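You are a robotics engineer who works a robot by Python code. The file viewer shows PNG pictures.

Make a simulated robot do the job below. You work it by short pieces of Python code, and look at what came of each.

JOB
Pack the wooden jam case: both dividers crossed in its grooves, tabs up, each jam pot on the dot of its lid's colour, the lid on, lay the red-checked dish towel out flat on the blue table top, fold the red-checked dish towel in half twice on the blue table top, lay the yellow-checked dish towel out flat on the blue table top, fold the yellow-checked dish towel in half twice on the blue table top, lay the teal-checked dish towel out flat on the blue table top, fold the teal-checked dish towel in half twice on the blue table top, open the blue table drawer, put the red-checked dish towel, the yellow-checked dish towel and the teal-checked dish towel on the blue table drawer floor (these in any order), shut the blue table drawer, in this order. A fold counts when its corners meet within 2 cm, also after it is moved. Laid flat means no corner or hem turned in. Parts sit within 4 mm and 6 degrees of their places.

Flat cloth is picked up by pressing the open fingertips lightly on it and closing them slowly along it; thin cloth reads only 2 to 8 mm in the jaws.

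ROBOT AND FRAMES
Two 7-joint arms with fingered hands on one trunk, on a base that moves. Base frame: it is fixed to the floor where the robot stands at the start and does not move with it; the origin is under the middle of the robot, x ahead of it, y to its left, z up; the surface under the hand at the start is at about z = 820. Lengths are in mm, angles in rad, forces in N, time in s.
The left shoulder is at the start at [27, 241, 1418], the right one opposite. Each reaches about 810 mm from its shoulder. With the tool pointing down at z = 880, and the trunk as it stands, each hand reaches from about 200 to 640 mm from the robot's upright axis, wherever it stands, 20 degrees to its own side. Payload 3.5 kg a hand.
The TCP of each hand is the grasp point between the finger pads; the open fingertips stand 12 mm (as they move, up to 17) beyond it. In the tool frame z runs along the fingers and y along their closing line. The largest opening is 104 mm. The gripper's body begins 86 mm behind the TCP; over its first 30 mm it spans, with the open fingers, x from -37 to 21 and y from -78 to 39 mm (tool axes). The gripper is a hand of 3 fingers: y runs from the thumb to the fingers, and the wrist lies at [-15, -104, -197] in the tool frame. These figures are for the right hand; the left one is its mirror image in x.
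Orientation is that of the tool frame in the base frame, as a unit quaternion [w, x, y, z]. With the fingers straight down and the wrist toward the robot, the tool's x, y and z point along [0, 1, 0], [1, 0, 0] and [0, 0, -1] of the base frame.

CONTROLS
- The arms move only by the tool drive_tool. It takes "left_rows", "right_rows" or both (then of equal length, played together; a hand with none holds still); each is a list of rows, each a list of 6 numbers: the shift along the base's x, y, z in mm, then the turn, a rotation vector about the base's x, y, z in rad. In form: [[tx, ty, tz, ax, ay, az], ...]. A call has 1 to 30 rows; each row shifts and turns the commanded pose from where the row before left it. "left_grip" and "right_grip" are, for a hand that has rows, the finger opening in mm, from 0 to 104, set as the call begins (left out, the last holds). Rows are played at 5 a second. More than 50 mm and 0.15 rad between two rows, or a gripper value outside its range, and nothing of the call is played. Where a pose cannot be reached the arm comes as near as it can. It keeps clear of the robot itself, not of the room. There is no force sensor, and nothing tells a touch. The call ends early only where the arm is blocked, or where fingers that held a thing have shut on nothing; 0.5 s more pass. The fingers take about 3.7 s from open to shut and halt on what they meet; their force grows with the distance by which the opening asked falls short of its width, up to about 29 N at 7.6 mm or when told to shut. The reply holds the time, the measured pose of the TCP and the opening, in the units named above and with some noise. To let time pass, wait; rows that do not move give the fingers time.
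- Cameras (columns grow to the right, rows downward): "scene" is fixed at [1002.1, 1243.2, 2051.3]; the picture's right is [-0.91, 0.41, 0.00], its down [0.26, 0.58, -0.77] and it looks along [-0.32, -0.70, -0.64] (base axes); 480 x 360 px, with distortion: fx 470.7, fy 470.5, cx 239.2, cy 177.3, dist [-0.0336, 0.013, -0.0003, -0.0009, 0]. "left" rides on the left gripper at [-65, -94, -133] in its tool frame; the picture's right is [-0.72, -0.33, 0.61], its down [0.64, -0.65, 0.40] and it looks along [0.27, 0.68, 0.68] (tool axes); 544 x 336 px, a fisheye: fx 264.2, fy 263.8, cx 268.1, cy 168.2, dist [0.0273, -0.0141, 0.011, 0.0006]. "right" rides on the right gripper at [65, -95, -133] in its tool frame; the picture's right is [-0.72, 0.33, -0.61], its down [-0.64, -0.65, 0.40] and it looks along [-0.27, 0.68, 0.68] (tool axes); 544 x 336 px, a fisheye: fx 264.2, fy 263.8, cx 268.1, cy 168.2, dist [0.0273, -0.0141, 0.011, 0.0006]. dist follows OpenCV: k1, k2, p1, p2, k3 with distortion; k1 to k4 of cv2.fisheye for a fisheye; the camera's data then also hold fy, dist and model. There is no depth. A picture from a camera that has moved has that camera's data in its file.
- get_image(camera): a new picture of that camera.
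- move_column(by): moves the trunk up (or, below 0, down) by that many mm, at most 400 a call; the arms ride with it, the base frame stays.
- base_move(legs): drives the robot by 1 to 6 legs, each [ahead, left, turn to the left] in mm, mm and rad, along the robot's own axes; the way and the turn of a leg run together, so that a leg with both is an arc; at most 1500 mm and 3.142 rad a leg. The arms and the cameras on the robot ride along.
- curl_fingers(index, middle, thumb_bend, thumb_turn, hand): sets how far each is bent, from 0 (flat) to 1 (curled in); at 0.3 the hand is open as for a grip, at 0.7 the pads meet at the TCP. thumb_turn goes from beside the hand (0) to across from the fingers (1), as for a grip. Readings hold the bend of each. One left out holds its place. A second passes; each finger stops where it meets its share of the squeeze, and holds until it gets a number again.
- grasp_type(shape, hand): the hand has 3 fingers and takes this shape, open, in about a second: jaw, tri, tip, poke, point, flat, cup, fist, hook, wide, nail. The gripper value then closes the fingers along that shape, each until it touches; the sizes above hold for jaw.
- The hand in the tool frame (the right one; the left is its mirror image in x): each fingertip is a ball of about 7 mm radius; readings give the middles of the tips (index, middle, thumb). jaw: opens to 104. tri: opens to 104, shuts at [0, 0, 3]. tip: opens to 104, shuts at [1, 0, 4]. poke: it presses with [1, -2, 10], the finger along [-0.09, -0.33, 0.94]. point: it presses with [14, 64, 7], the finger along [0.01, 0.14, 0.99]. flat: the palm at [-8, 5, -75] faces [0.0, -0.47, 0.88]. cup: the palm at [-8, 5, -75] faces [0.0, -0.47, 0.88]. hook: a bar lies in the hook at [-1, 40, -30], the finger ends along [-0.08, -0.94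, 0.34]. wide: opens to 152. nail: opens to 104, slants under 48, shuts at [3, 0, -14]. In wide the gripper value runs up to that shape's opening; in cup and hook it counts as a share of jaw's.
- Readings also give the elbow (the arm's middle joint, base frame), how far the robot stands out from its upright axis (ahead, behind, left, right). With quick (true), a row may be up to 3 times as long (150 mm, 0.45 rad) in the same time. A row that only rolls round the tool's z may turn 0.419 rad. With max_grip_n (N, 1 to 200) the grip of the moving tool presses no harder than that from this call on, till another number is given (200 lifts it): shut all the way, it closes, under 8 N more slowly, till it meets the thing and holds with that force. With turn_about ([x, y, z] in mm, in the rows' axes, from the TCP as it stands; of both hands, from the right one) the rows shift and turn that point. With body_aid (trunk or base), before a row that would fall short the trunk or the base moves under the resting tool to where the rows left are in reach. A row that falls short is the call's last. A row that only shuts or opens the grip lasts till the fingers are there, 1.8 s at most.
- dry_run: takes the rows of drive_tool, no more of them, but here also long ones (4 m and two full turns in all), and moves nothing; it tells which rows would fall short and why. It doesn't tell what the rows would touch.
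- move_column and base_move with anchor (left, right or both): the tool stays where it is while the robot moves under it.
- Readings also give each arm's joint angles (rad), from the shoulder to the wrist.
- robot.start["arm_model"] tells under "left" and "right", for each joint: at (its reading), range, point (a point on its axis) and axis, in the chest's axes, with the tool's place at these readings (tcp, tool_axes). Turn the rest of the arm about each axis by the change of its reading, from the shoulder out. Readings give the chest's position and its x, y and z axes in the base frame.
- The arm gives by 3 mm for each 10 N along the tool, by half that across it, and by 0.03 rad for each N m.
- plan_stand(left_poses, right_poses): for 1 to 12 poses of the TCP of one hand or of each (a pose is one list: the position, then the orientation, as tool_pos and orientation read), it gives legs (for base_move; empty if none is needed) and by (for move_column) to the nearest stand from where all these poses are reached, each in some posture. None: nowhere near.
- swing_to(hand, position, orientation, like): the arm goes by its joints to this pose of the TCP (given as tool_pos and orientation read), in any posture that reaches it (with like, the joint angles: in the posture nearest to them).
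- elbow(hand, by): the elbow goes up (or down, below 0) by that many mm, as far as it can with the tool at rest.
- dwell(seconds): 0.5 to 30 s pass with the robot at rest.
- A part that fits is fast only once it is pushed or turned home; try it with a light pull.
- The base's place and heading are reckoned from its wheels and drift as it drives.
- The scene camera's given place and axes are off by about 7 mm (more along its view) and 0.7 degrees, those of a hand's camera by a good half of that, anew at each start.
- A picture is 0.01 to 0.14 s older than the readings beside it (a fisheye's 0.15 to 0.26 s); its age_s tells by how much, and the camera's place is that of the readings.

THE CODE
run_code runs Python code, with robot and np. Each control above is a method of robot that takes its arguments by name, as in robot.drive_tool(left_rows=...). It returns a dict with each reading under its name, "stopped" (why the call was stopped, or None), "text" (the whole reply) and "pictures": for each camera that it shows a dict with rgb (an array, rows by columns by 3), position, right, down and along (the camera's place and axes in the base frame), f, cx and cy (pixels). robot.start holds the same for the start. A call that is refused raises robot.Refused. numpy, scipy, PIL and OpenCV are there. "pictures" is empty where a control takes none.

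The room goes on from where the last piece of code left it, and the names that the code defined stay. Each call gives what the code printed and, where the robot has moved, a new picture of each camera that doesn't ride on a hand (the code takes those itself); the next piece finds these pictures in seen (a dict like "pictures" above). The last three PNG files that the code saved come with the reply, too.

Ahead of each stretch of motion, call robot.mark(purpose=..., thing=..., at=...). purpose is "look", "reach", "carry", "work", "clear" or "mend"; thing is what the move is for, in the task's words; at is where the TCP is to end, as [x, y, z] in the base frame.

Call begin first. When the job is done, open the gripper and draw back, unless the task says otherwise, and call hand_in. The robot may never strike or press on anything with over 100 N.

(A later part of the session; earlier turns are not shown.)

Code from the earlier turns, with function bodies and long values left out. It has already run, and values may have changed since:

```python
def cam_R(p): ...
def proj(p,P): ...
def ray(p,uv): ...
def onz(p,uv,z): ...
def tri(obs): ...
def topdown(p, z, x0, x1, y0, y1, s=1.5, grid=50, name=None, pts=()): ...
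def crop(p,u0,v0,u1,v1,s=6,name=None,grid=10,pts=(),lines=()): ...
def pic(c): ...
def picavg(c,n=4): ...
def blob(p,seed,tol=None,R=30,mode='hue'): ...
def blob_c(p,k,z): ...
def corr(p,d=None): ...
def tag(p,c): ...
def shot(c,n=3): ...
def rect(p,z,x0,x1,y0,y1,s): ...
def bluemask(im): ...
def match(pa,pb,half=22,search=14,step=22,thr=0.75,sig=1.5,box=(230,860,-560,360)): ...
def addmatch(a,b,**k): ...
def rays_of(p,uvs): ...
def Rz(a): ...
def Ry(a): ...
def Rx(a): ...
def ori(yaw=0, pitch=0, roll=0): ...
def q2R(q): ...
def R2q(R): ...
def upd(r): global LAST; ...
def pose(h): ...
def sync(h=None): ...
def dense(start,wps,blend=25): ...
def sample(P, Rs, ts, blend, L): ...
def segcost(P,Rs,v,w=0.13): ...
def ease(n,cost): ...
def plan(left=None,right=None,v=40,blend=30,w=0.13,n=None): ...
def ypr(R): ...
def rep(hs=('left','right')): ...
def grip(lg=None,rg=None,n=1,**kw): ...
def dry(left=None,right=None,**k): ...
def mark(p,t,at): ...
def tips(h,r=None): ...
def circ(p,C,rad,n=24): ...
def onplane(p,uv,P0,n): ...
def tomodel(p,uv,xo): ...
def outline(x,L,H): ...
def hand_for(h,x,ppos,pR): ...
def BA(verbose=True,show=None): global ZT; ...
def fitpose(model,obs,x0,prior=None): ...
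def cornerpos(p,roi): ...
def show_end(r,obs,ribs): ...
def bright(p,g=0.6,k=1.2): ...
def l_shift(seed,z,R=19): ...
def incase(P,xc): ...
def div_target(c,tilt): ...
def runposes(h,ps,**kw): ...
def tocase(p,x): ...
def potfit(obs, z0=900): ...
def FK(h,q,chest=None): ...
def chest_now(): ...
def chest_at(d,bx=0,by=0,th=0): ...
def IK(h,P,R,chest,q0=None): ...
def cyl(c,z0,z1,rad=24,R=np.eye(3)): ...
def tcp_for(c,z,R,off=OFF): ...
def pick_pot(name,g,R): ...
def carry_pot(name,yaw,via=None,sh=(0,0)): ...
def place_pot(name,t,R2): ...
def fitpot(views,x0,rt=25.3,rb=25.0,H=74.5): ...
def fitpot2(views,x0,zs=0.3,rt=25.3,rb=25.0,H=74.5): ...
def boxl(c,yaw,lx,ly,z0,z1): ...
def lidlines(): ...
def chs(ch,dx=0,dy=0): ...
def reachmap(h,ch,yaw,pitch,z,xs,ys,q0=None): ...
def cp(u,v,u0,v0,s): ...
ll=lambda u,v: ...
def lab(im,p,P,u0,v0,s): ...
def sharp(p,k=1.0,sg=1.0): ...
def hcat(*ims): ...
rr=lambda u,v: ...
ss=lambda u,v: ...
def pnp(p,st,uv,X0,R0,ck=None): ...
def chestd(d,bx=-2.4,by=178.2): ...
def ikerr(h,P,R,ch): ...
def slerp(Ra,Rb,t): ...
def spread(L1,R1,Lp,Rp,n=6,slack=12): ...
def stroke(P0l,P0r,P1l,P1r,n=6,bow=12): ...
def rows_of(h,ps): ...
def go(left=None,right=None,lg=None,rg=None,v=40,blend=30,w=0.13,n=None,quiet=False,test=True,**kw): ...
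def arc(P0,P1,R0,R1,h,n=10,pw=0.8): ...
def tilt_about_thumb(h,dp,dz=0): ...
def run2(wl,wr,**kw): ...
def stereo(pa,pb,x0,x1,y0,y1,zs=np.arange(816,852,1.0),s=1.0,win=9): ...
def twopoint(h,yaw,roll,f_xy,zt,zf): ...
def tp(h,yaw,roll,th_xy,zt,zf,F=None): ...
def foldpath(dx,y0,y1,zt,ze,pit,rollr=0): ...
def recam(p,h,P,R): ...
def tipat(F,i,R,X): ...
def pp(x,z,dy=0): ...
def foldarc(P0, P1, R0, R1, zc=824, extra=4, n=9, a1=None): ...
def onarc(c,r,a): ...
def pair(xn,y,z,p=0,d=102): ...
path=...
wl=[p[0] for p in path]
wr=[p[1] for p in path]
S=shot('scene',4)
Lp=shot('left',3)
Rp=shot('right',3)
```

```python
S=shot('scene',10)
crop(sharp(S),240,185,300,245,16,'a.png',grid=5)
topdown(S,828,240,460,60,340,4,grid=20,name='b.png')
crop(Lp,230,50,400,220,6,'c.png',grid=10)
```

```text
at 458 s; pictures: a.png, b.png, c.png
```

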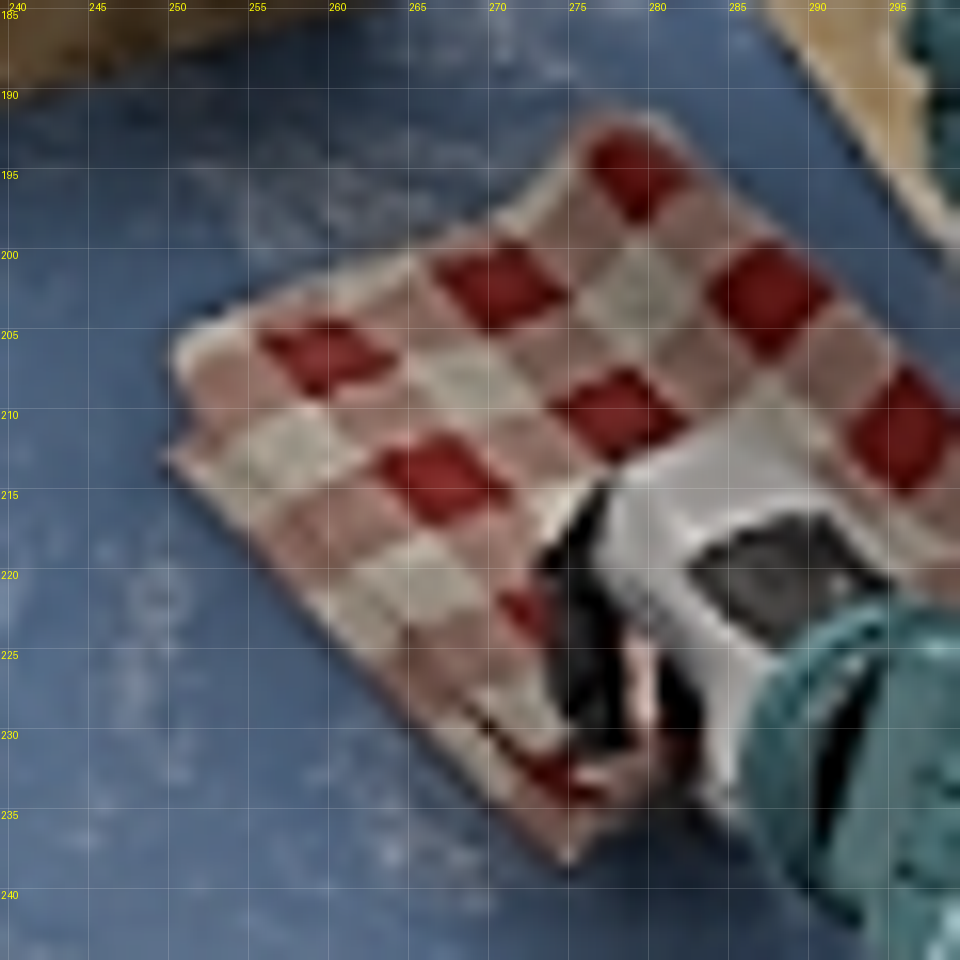

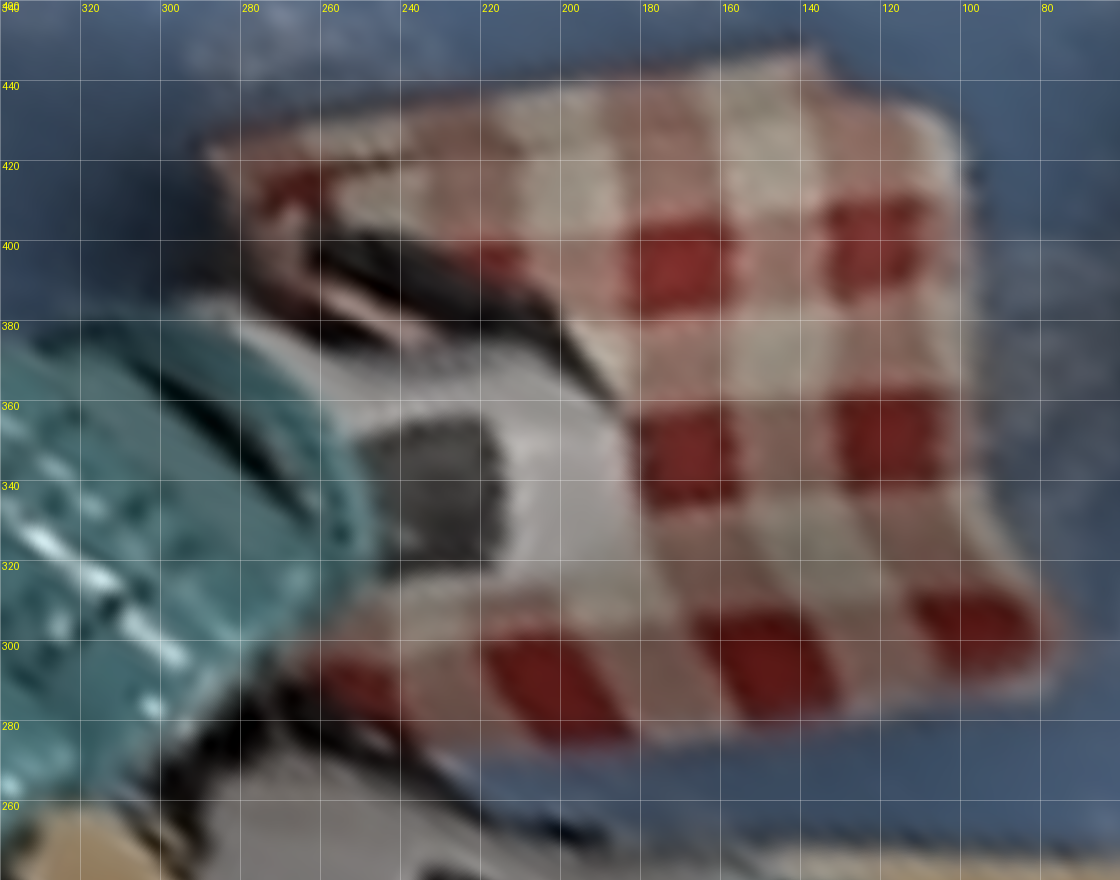

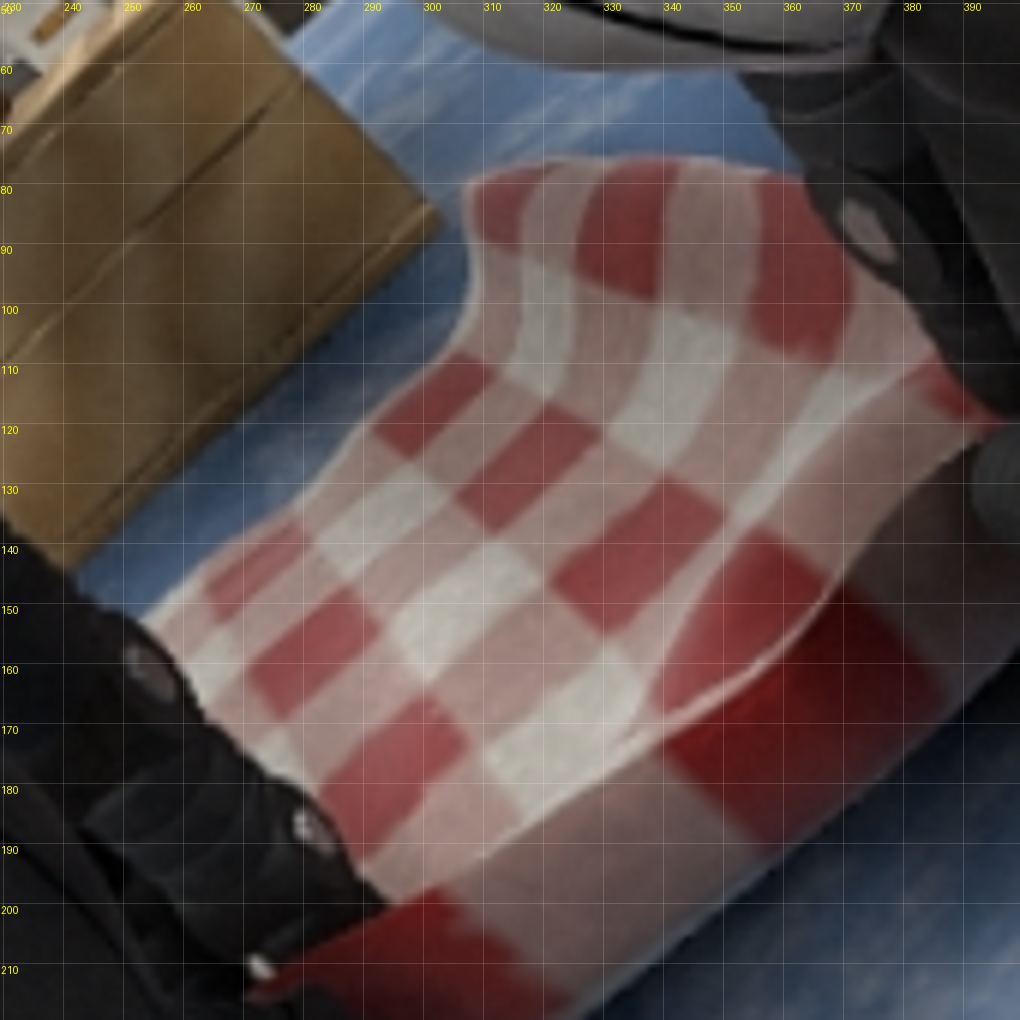

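```python
mark('work','red-checked dish towel',[292,319,845])
path=[pair(292,301,846,-28),pair(292,315,845,-32)]
go(left=[p[0] for p in path],right=[p[1] for p in path],v=7,blend=4)
S=shot('scene',10); Lp=shot('left',3); Rp=shot('right',3)
crop(sharp(S),240,185,300,245,16,'a.png',grid=5)
topdown(S,828,240,460,60,340,4,grid=20,name='b.png')
crop(Lp,200,20,480,260,4,'c.png',grid=10)
```

```text
t 459.4 rows 6 stopped None
left [394.6 311.4 844.1] [-90.2  31.8   0.4] w 0.0 err [ 0.6  0.4 -0.9] [ 0.2 -0.4 -0. ] q [0.95, 1.12, -1.15, 1.96, 2.36, -0.76, -1.45] elb [202.0, 681.0, 1019.0]
right [292.4 319.5 844.8] [ 89.8 -31.6  -0.2] w 0.0 err [ 0.4  0.5 -0.2] [ 0.4 -0.1 -0.1] q [1.52, -0.31, -1.57, 1.56, 1.3, -1.56, 0.29] elb [360.0, 59.0, 1054.0]
at 460 s; pictures: scene, a.png, b.png, c.png
```

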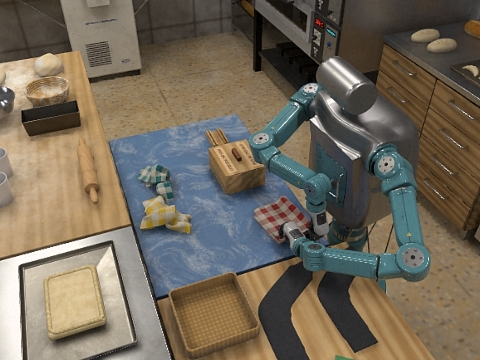

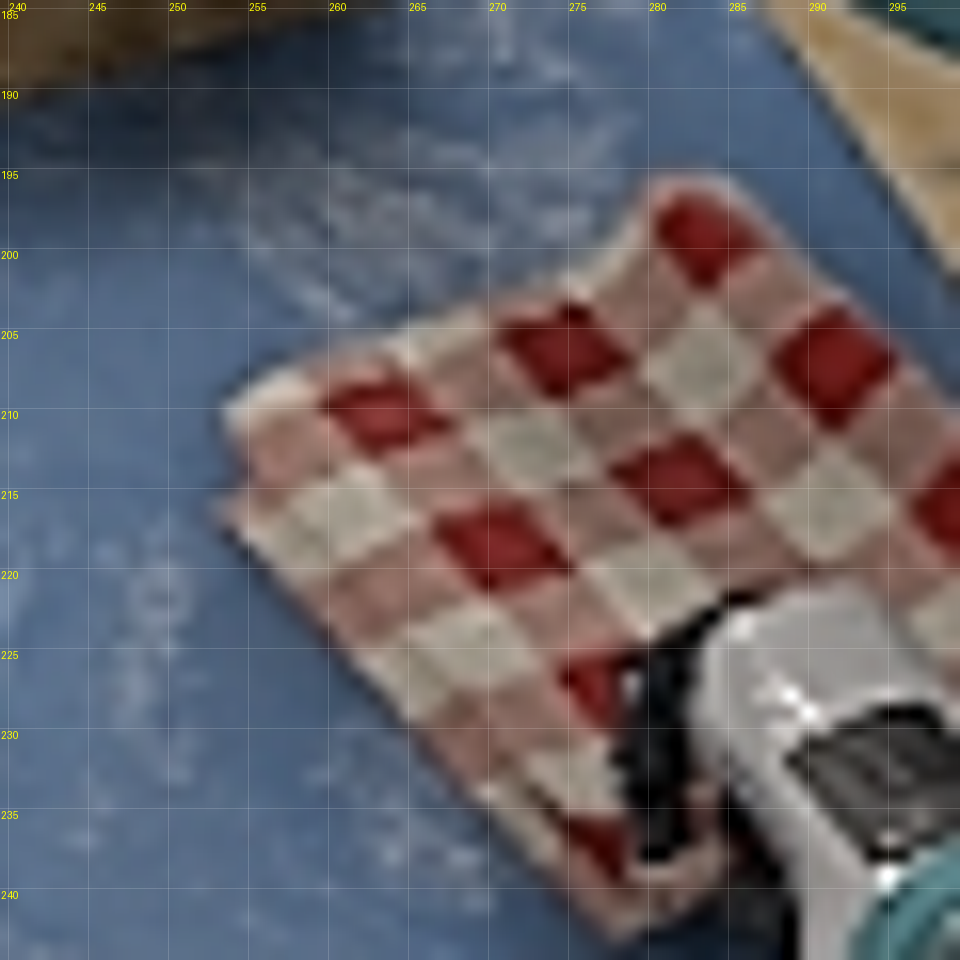

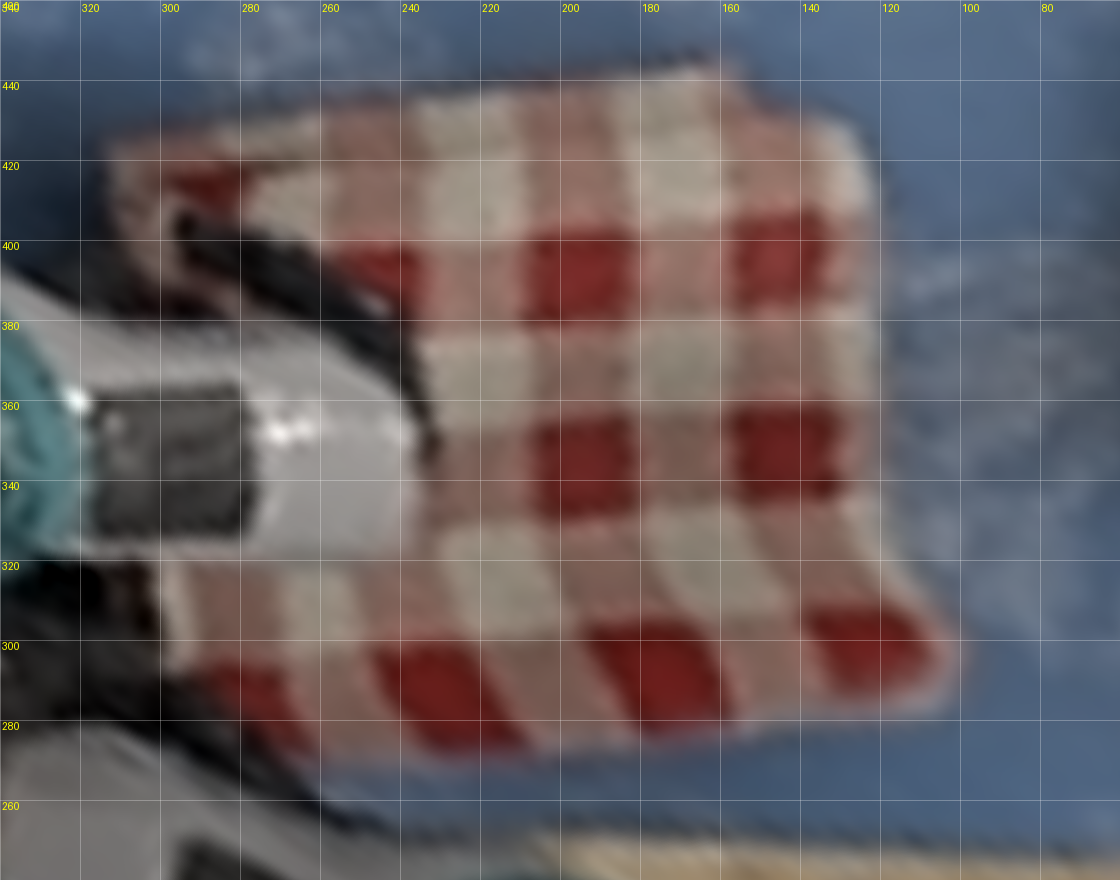

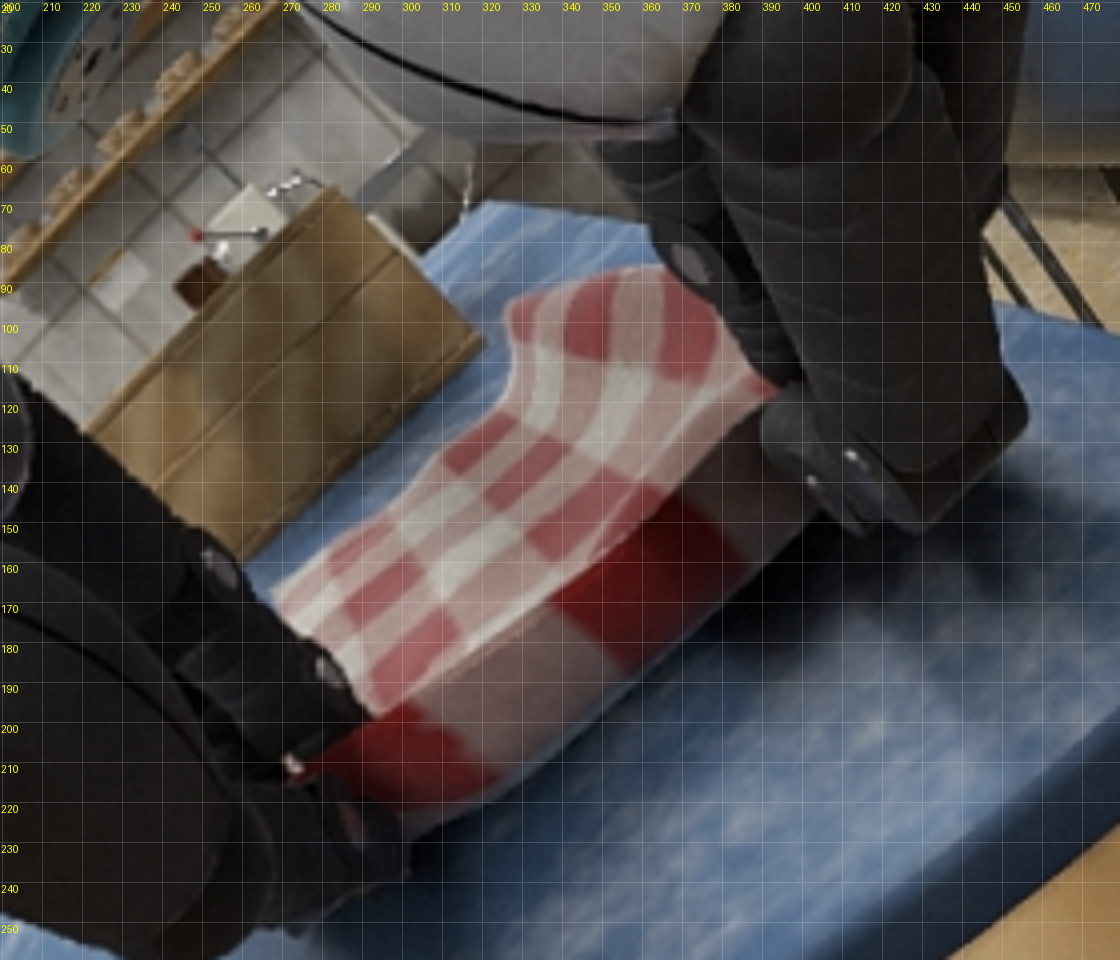

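```python
mark('mend','red-checked dish towel',[292,165,990])
up=[pair(292,250,915,-18),pair(292,170,1000,-5),pair(292,110,1030,0),pair(292,58,1030,0)]
br=[pair(292,66,1015,0),pair(292,110,1002,-3),pair(292,166,990,-8)]
go(left=[p[0] for p in up],right=[p[1] for p in up],v=26,blend=25)
go(left=[p[0] for p in br],right=[p[1] for p in br],v=17,blend=8)
S=shot('scene',8); Lp=shot('left',3); Rp=shot('right',3)
crop(sharp(S),225,150,315,240,12,'a.png',grid=5)
crop(Lp,0,0,544,336,2,'b.png',grid=20)
crop(Rp,0,0,544,336,2,'c.png',grid=20)
```

```text
t 463.1 rows 15 stopped None
left [ 394.    54.1 1028.8] [-90.2   0.2   0.3] w 0.0 err [ 0.   0.1 -1.2] [-0.2 -0.3 -0.2] q [1.92, 0.13, -1.4, 1.7, 1.73, -1.09, 0.02] elb [387.0, 433.0, 1174.0]
right [ 291.8   62.7 1029.6] [90.   0.1  0.2] w 0.0 err [-0.2  0.7 -0.4] [0.1 0.2 0. ] q [1.53, 0.93, -0.81, 2.49, 1.94, -1.37, 0.03] elb [288.0, -289.0, 1096.0]
t 465.7 rows 9 stopped None
left [393.8 161.7 989. ] [-90.4   7.9   0.3] w 0.0 err [-0.2 -0.3 -1. ] [ 0.1 -0.3 -0.3] q [1.75, 0.58, -1.38, 2.06, 1.72, -0.95, -0.12] elb [356.0, 563.0, 1123.0]
right [292.5 170.7 989. ] [90.2 -7.9  0.2] w 0.0 err [ 0.5  0.7 -1. ] [0.1 0.2 0.2] q [1.65, 0.42, -1.16, 2.35, 1.58, -1.43, 0.35] elb [377.0, -159.0, 1102.0]
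at 466 s; pictures: scene, a.png, b.png, c.png
```

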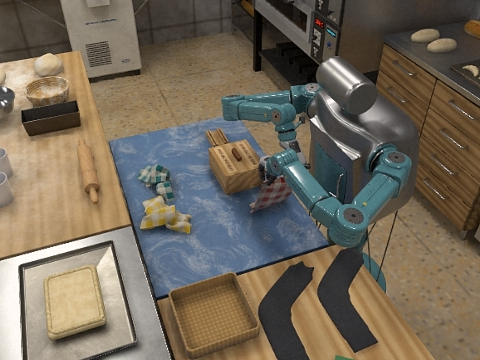

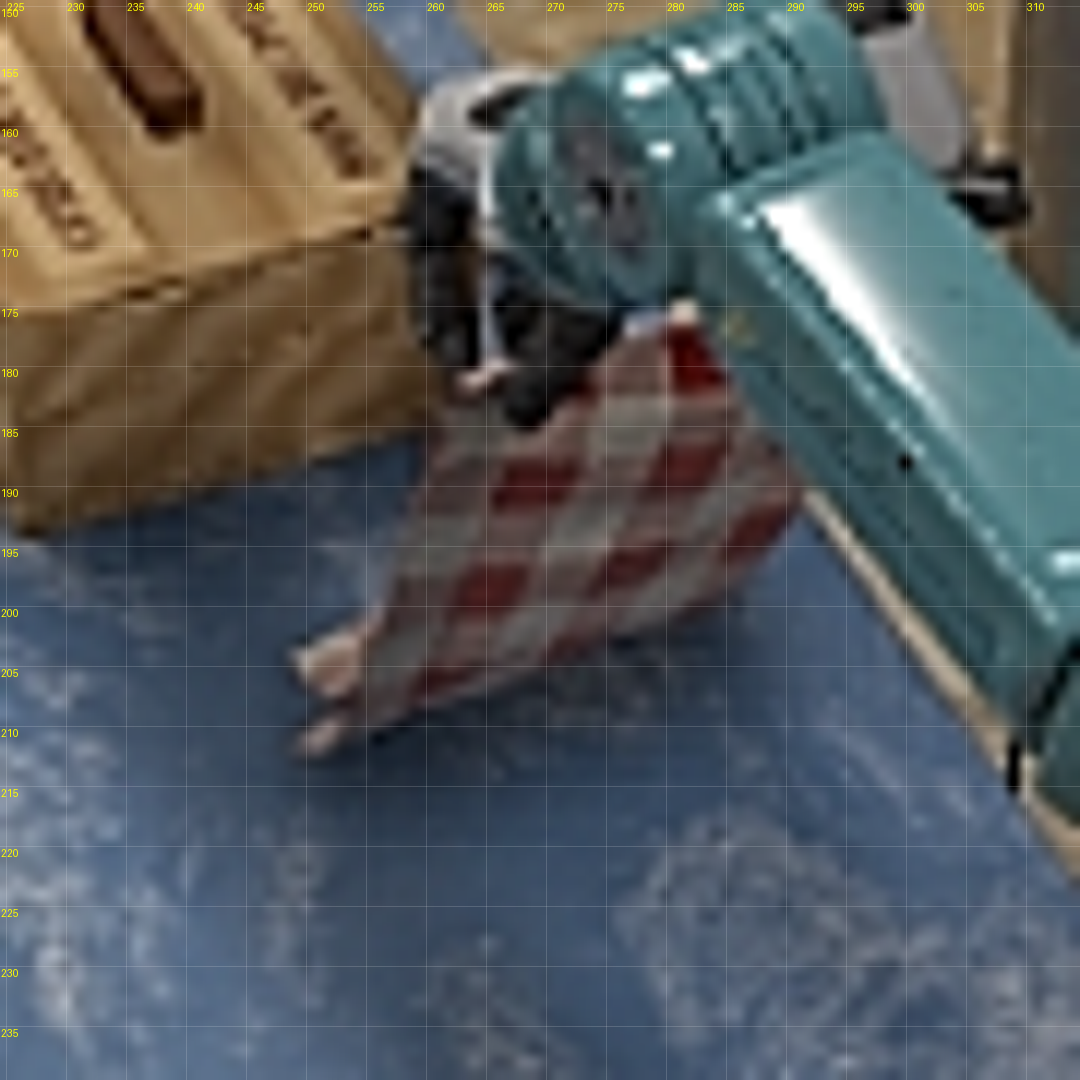

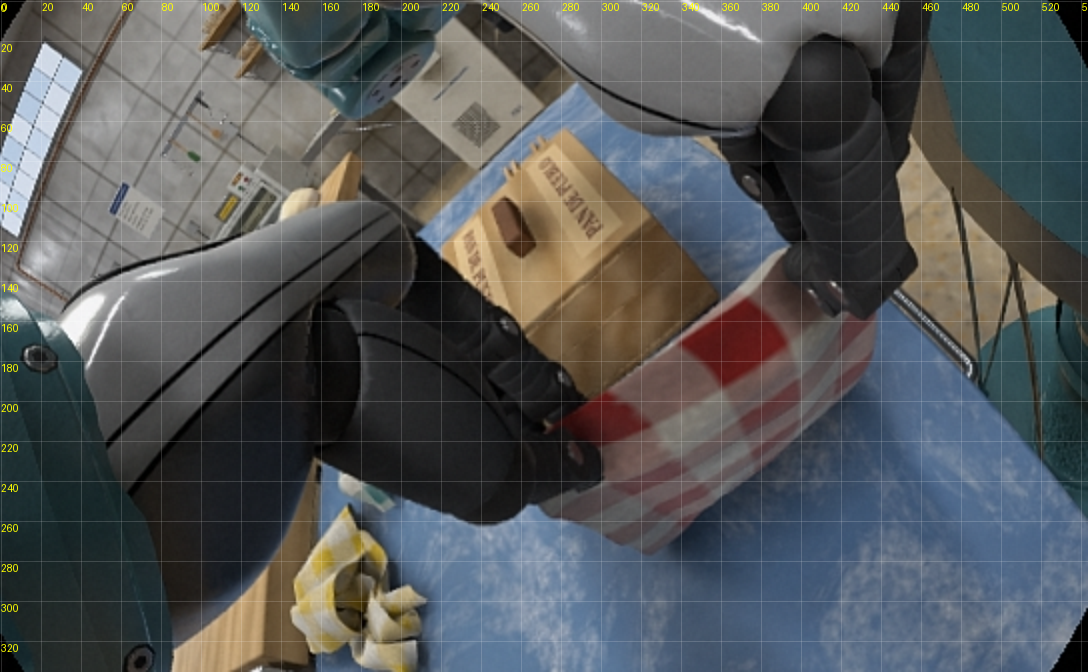

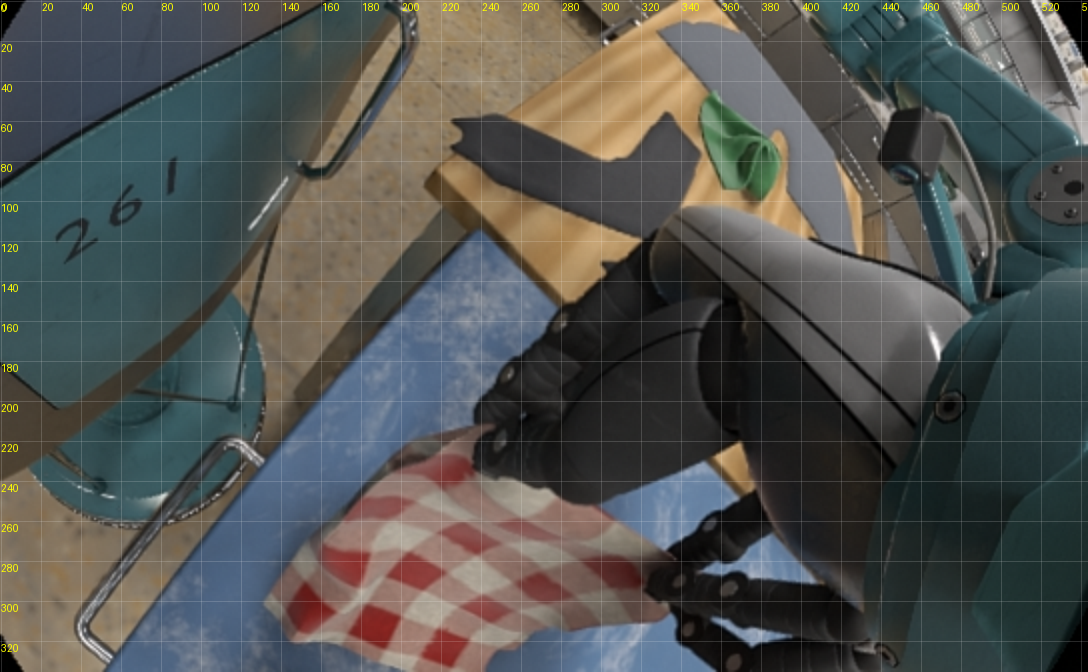

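```python
for z in (820,830,840): print(z,onz(S,(248.7,204.5),z).round(),onz(S,(249.3,211.8),z).round(), onz(Rp,(133,300),z).round(),onz(Rp,(146,319),z).round(),onz(Rp,(255,335),z).round())
crop(bright(Rp,0.8,1.1),110,190,350,336,6,'a.png',grid=10)
crop(bright(sharp(S),0.8,1.1),240,190,275,220,24,'b.png',grid=5)
```

```text
820 [428.  85. 820.] [443. 122. 820.] [285.  70. 820.] [309.  59. 820.] [449. 107. 820.]
830 [433.  95. 830.] [448. 131. 830.] [283.  71. 830.] [306.  60. 830.] [442. 107. 830.]
840 [437. 104. 840.] [452. 141. 840.] [281.  71. 840.] [304.  61. 840.] [435. 106. 840.]
at 466 s; pictures: a.png, b.png
```

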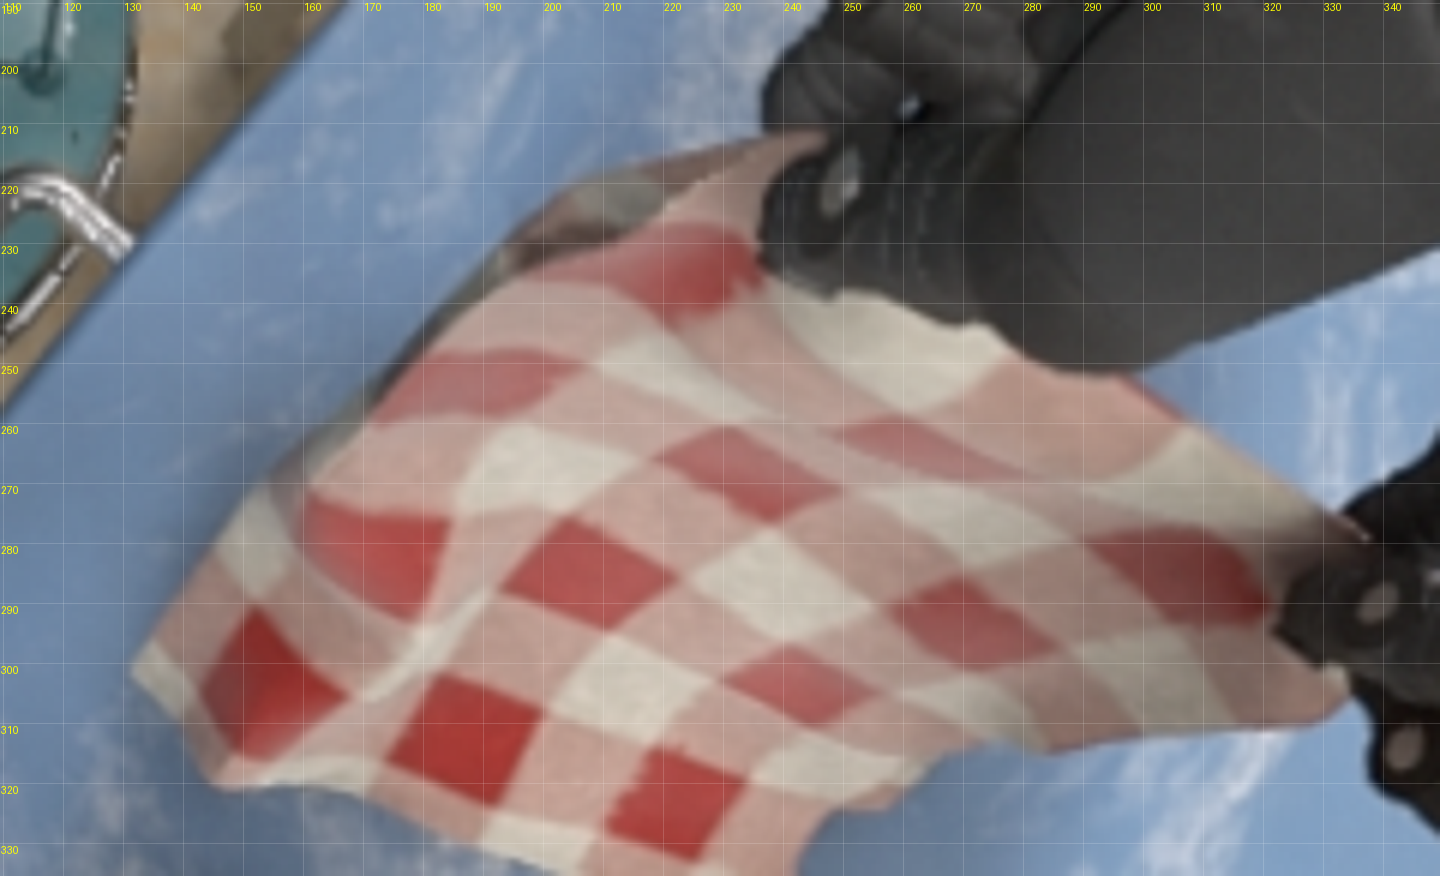

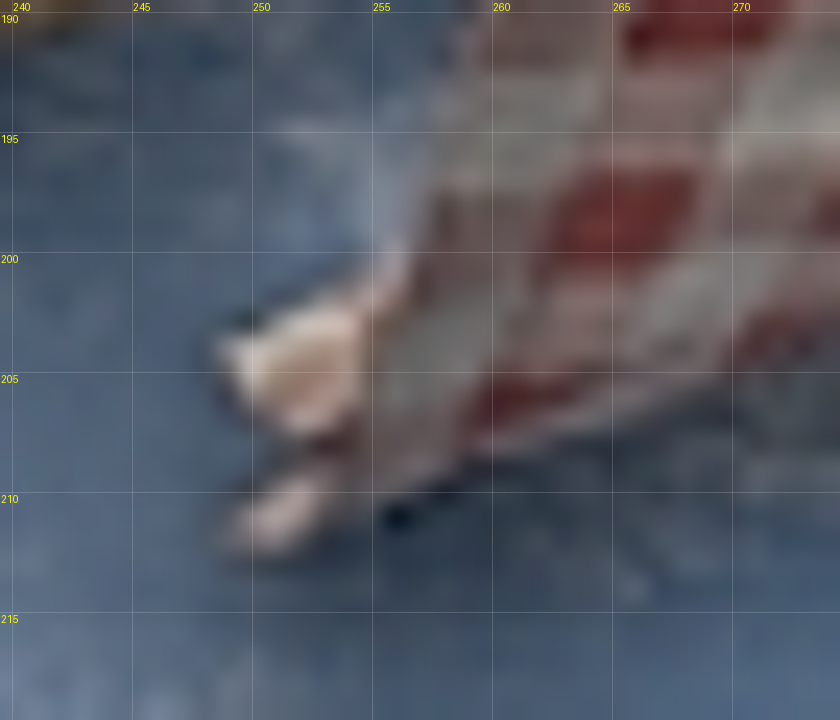

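```python
mark('work','red-checked dish towel',[292,272,847])
path=[pair(292,205,955,-12),pair(292,243,900,-18),pair(292,268,847,-22)]
go(left=[p[0] for p in path],right=[p[1] for p in path],v=17,blend=8)
S=shot('scene',8); Lp=shot('left',3); Rp=shot('right',3)
crop(sharp(S),235,180,305,250,14,'a.png',grid=5)
topdown(S,826,240,460,40,340,4,grid=20,name='b.png')
crop(Lp,200,20,480,260,4,'c.png',grid=10)
```

```text
t 469.1 rows 12 stopped None
left [393.7 264.3 846.8] [-90.6  21.9   0.5] w 0.0 err [-0.3  0.3 -0.2] [ 0.1 -0.4 -0.4] q [1.19, 1.0, -1.35, 2.07, 1.94, -0.67, -0.95] elb [247.0, 660.0, 1028.0]
right [292.3 272.3 846.5] [ 90.  -21.8   0.2] w 0.0 err [ 0.3  0.3 -0.5] [ 0.2  0.2 -0. ] q [1.52, -0.03, -1.57, 1.91, 1.25, -1.41, 0.37] elb [382.0, -21.0, 1051.0]
at 469 s; pictures: scene, a.png, b.png, c.png
```

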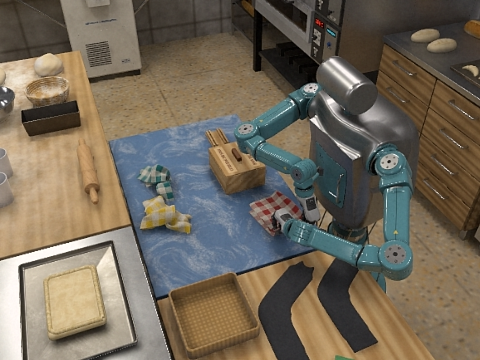

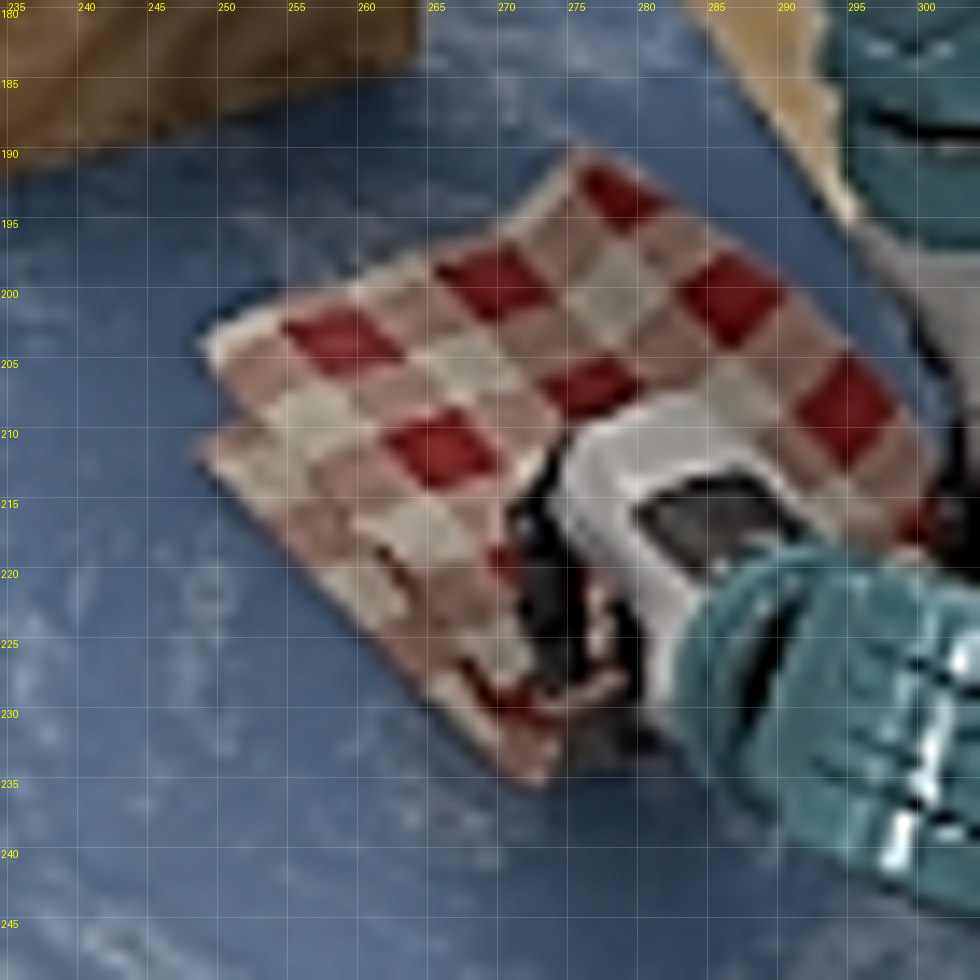

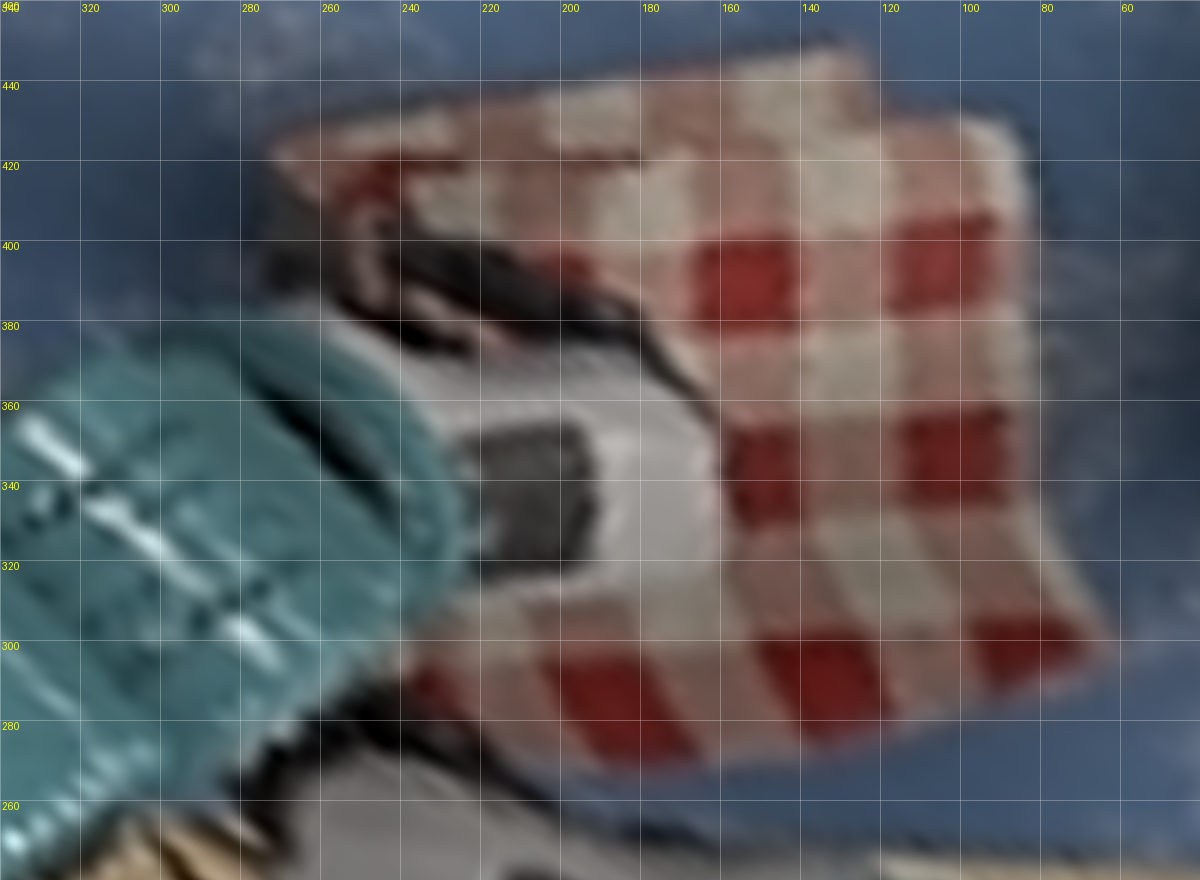

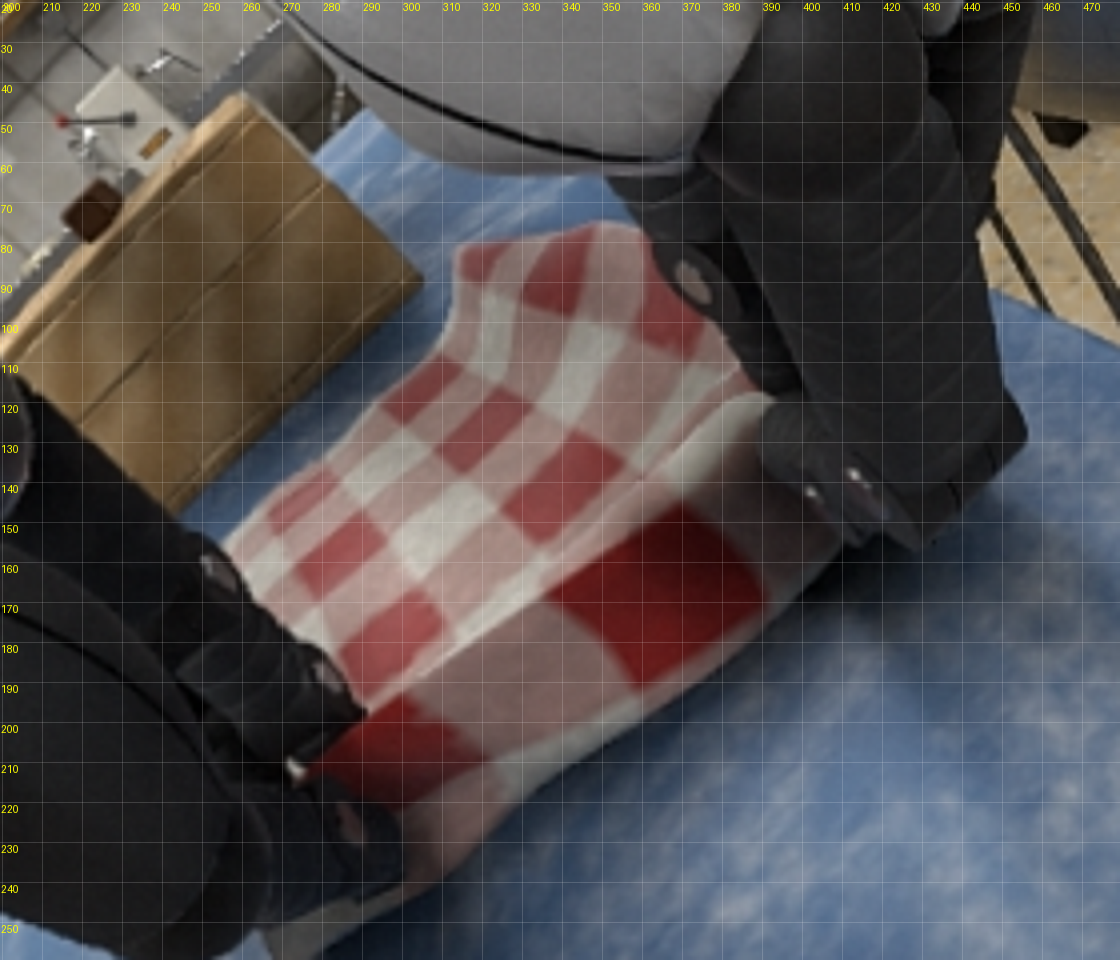

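```python
mark('mend','red-checked dish towel',[300,100,895])
grip(lg=30,rg=30)
path=[pair(292,282,885,-22),pair(294,230,915,-12),pair(298,110,895,0,d=108)]
go(left=[p[0] for p in path],right=[p[1] for p in path],v=26,blend=20)
S=shot('scene',6); Lp=shot('left',3); Rp=shot('right',3)
crop(sharp(S),230,170,320,260,11,'a.png',grid=5)
crop(Lp,0,0,544,336,2,'b.png',grid=20)
crop(Rp,0,0,544,336,2,'c.png',grid=20)
```

```text
t 470.2 stopped None [('left', 31.7, [394.1, 264.1, 846.3]), ('right', 31.7, [292.3, 272.3, 846.4])]
t 472.7 rows 10 stopped None
left [405.7 105.3 894.1] [-90.3  -0.1   0.2] w 31.5 err [-0.3 -0.7 -0.9] [ 0.1 -0.2 -0.3] q [1.65, 0.31, -1.54, 1.85, 1.48, -0.96, -0.05] elb [383.0, 486.0, 1087.0]
right [298.2 114.8 894.7] [90.   0.1  0.2] w 31.7 err [ 0.2  0.8 -0.3] [0.1 0.2 0. ] q [1.41, 0.84, -1.34, 2.51, 1.36, -1.09, 0.06] elb [301.0, -267.0, 1051.0]
at 473 s; pictures: scene, a.png, b.png, c.png
```

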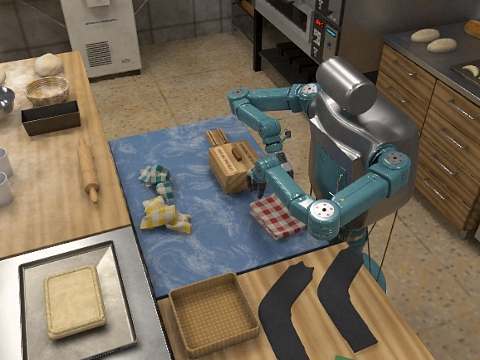

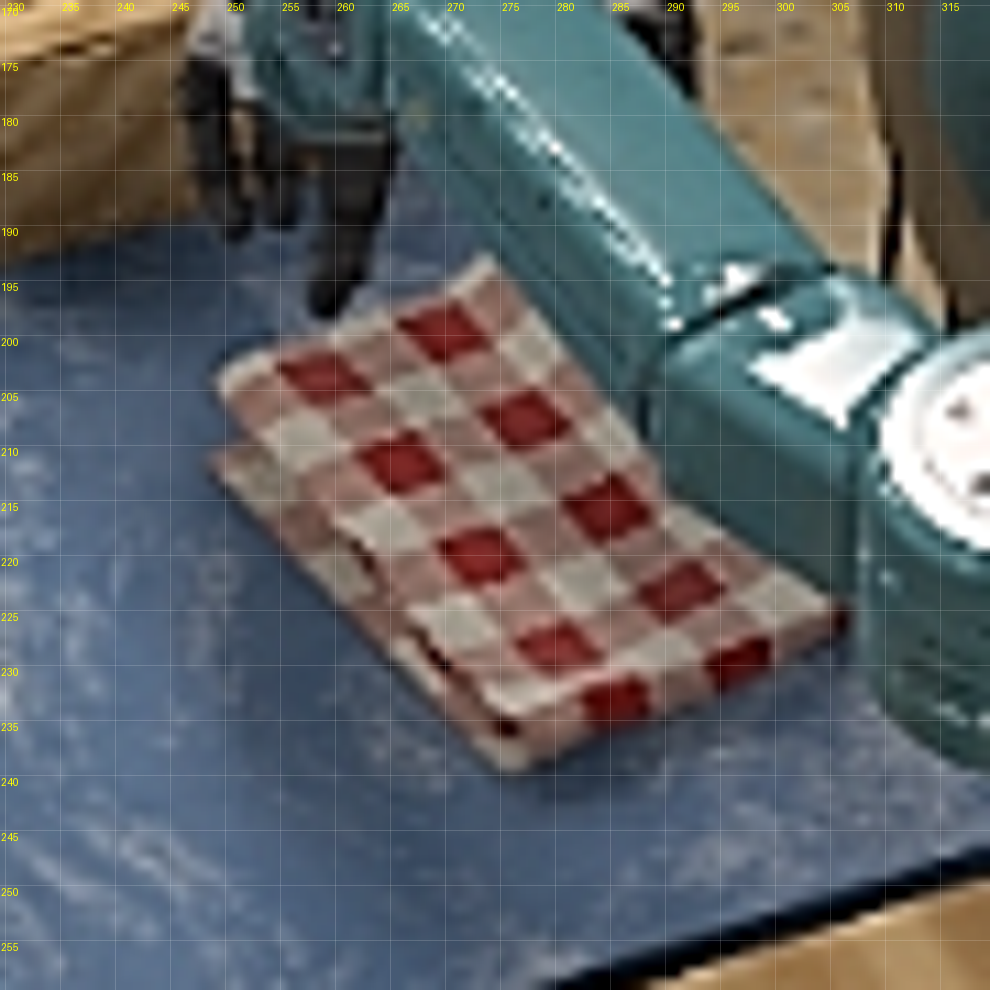

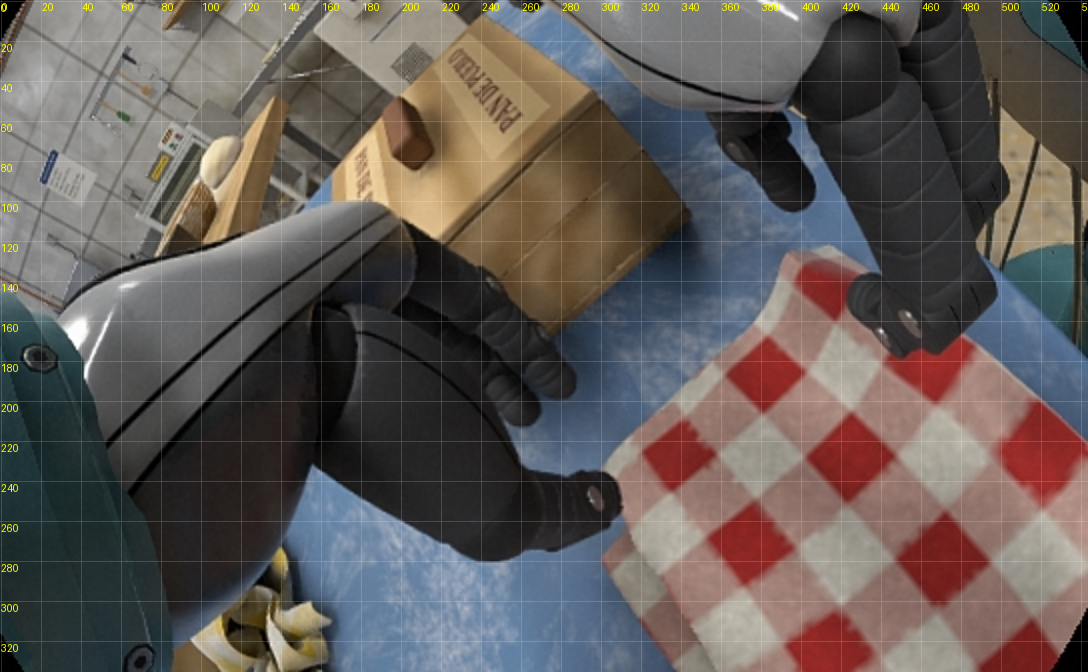

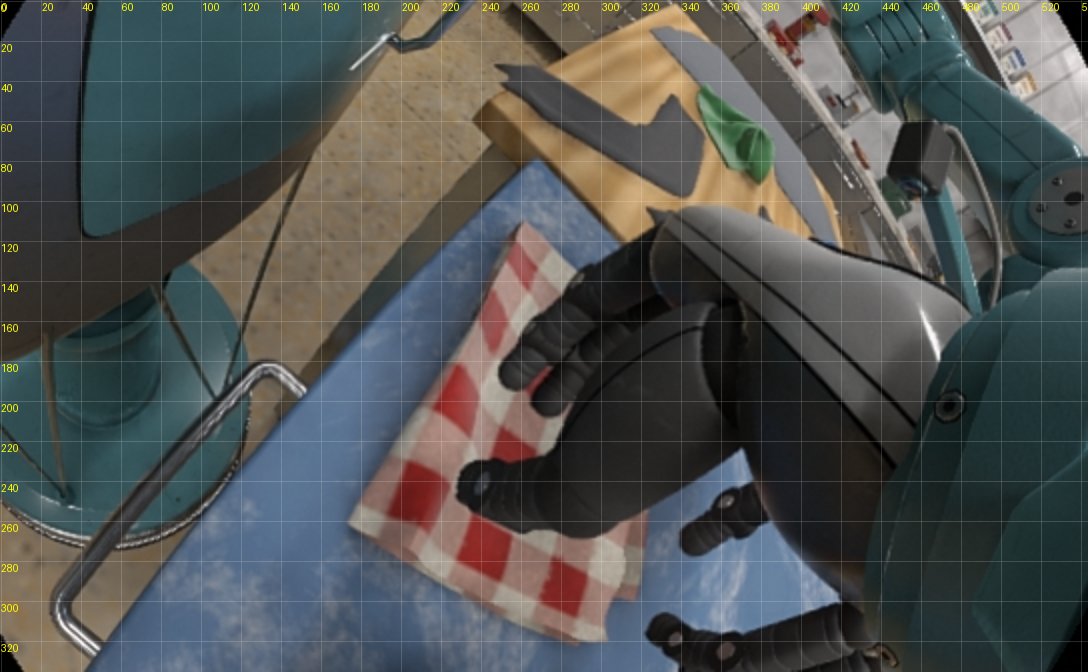

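```python
topdown(Rp,822,260,460,60,200,7,grid=10,name='a.png')
topdown(Lp,822,260,460,50,200,7,grid=10,name='b.png')
crop(Rp,165,220,335,336,8,'c.png',grid=10)
print(tri([(Lp,(301,234)),(Rp,(303,320)),(S,(248.7,204.3))]), tri([(Lp,(301.5,280)),(Rp,(318,299)),(S,(248.3,211.8))]))
```

```text
(array([428.2,  88.6, 826. ]), [[-1.1, 3.0], [-1.4, 1.0], [0.4, -0.4]]) (array([447. , 122.5, 822. ]), [[0.1, 0.6], [-0.0, 0.5], [0.1, -0.0]])
at 473 s; pictures: a.png, b.png, c.png
```

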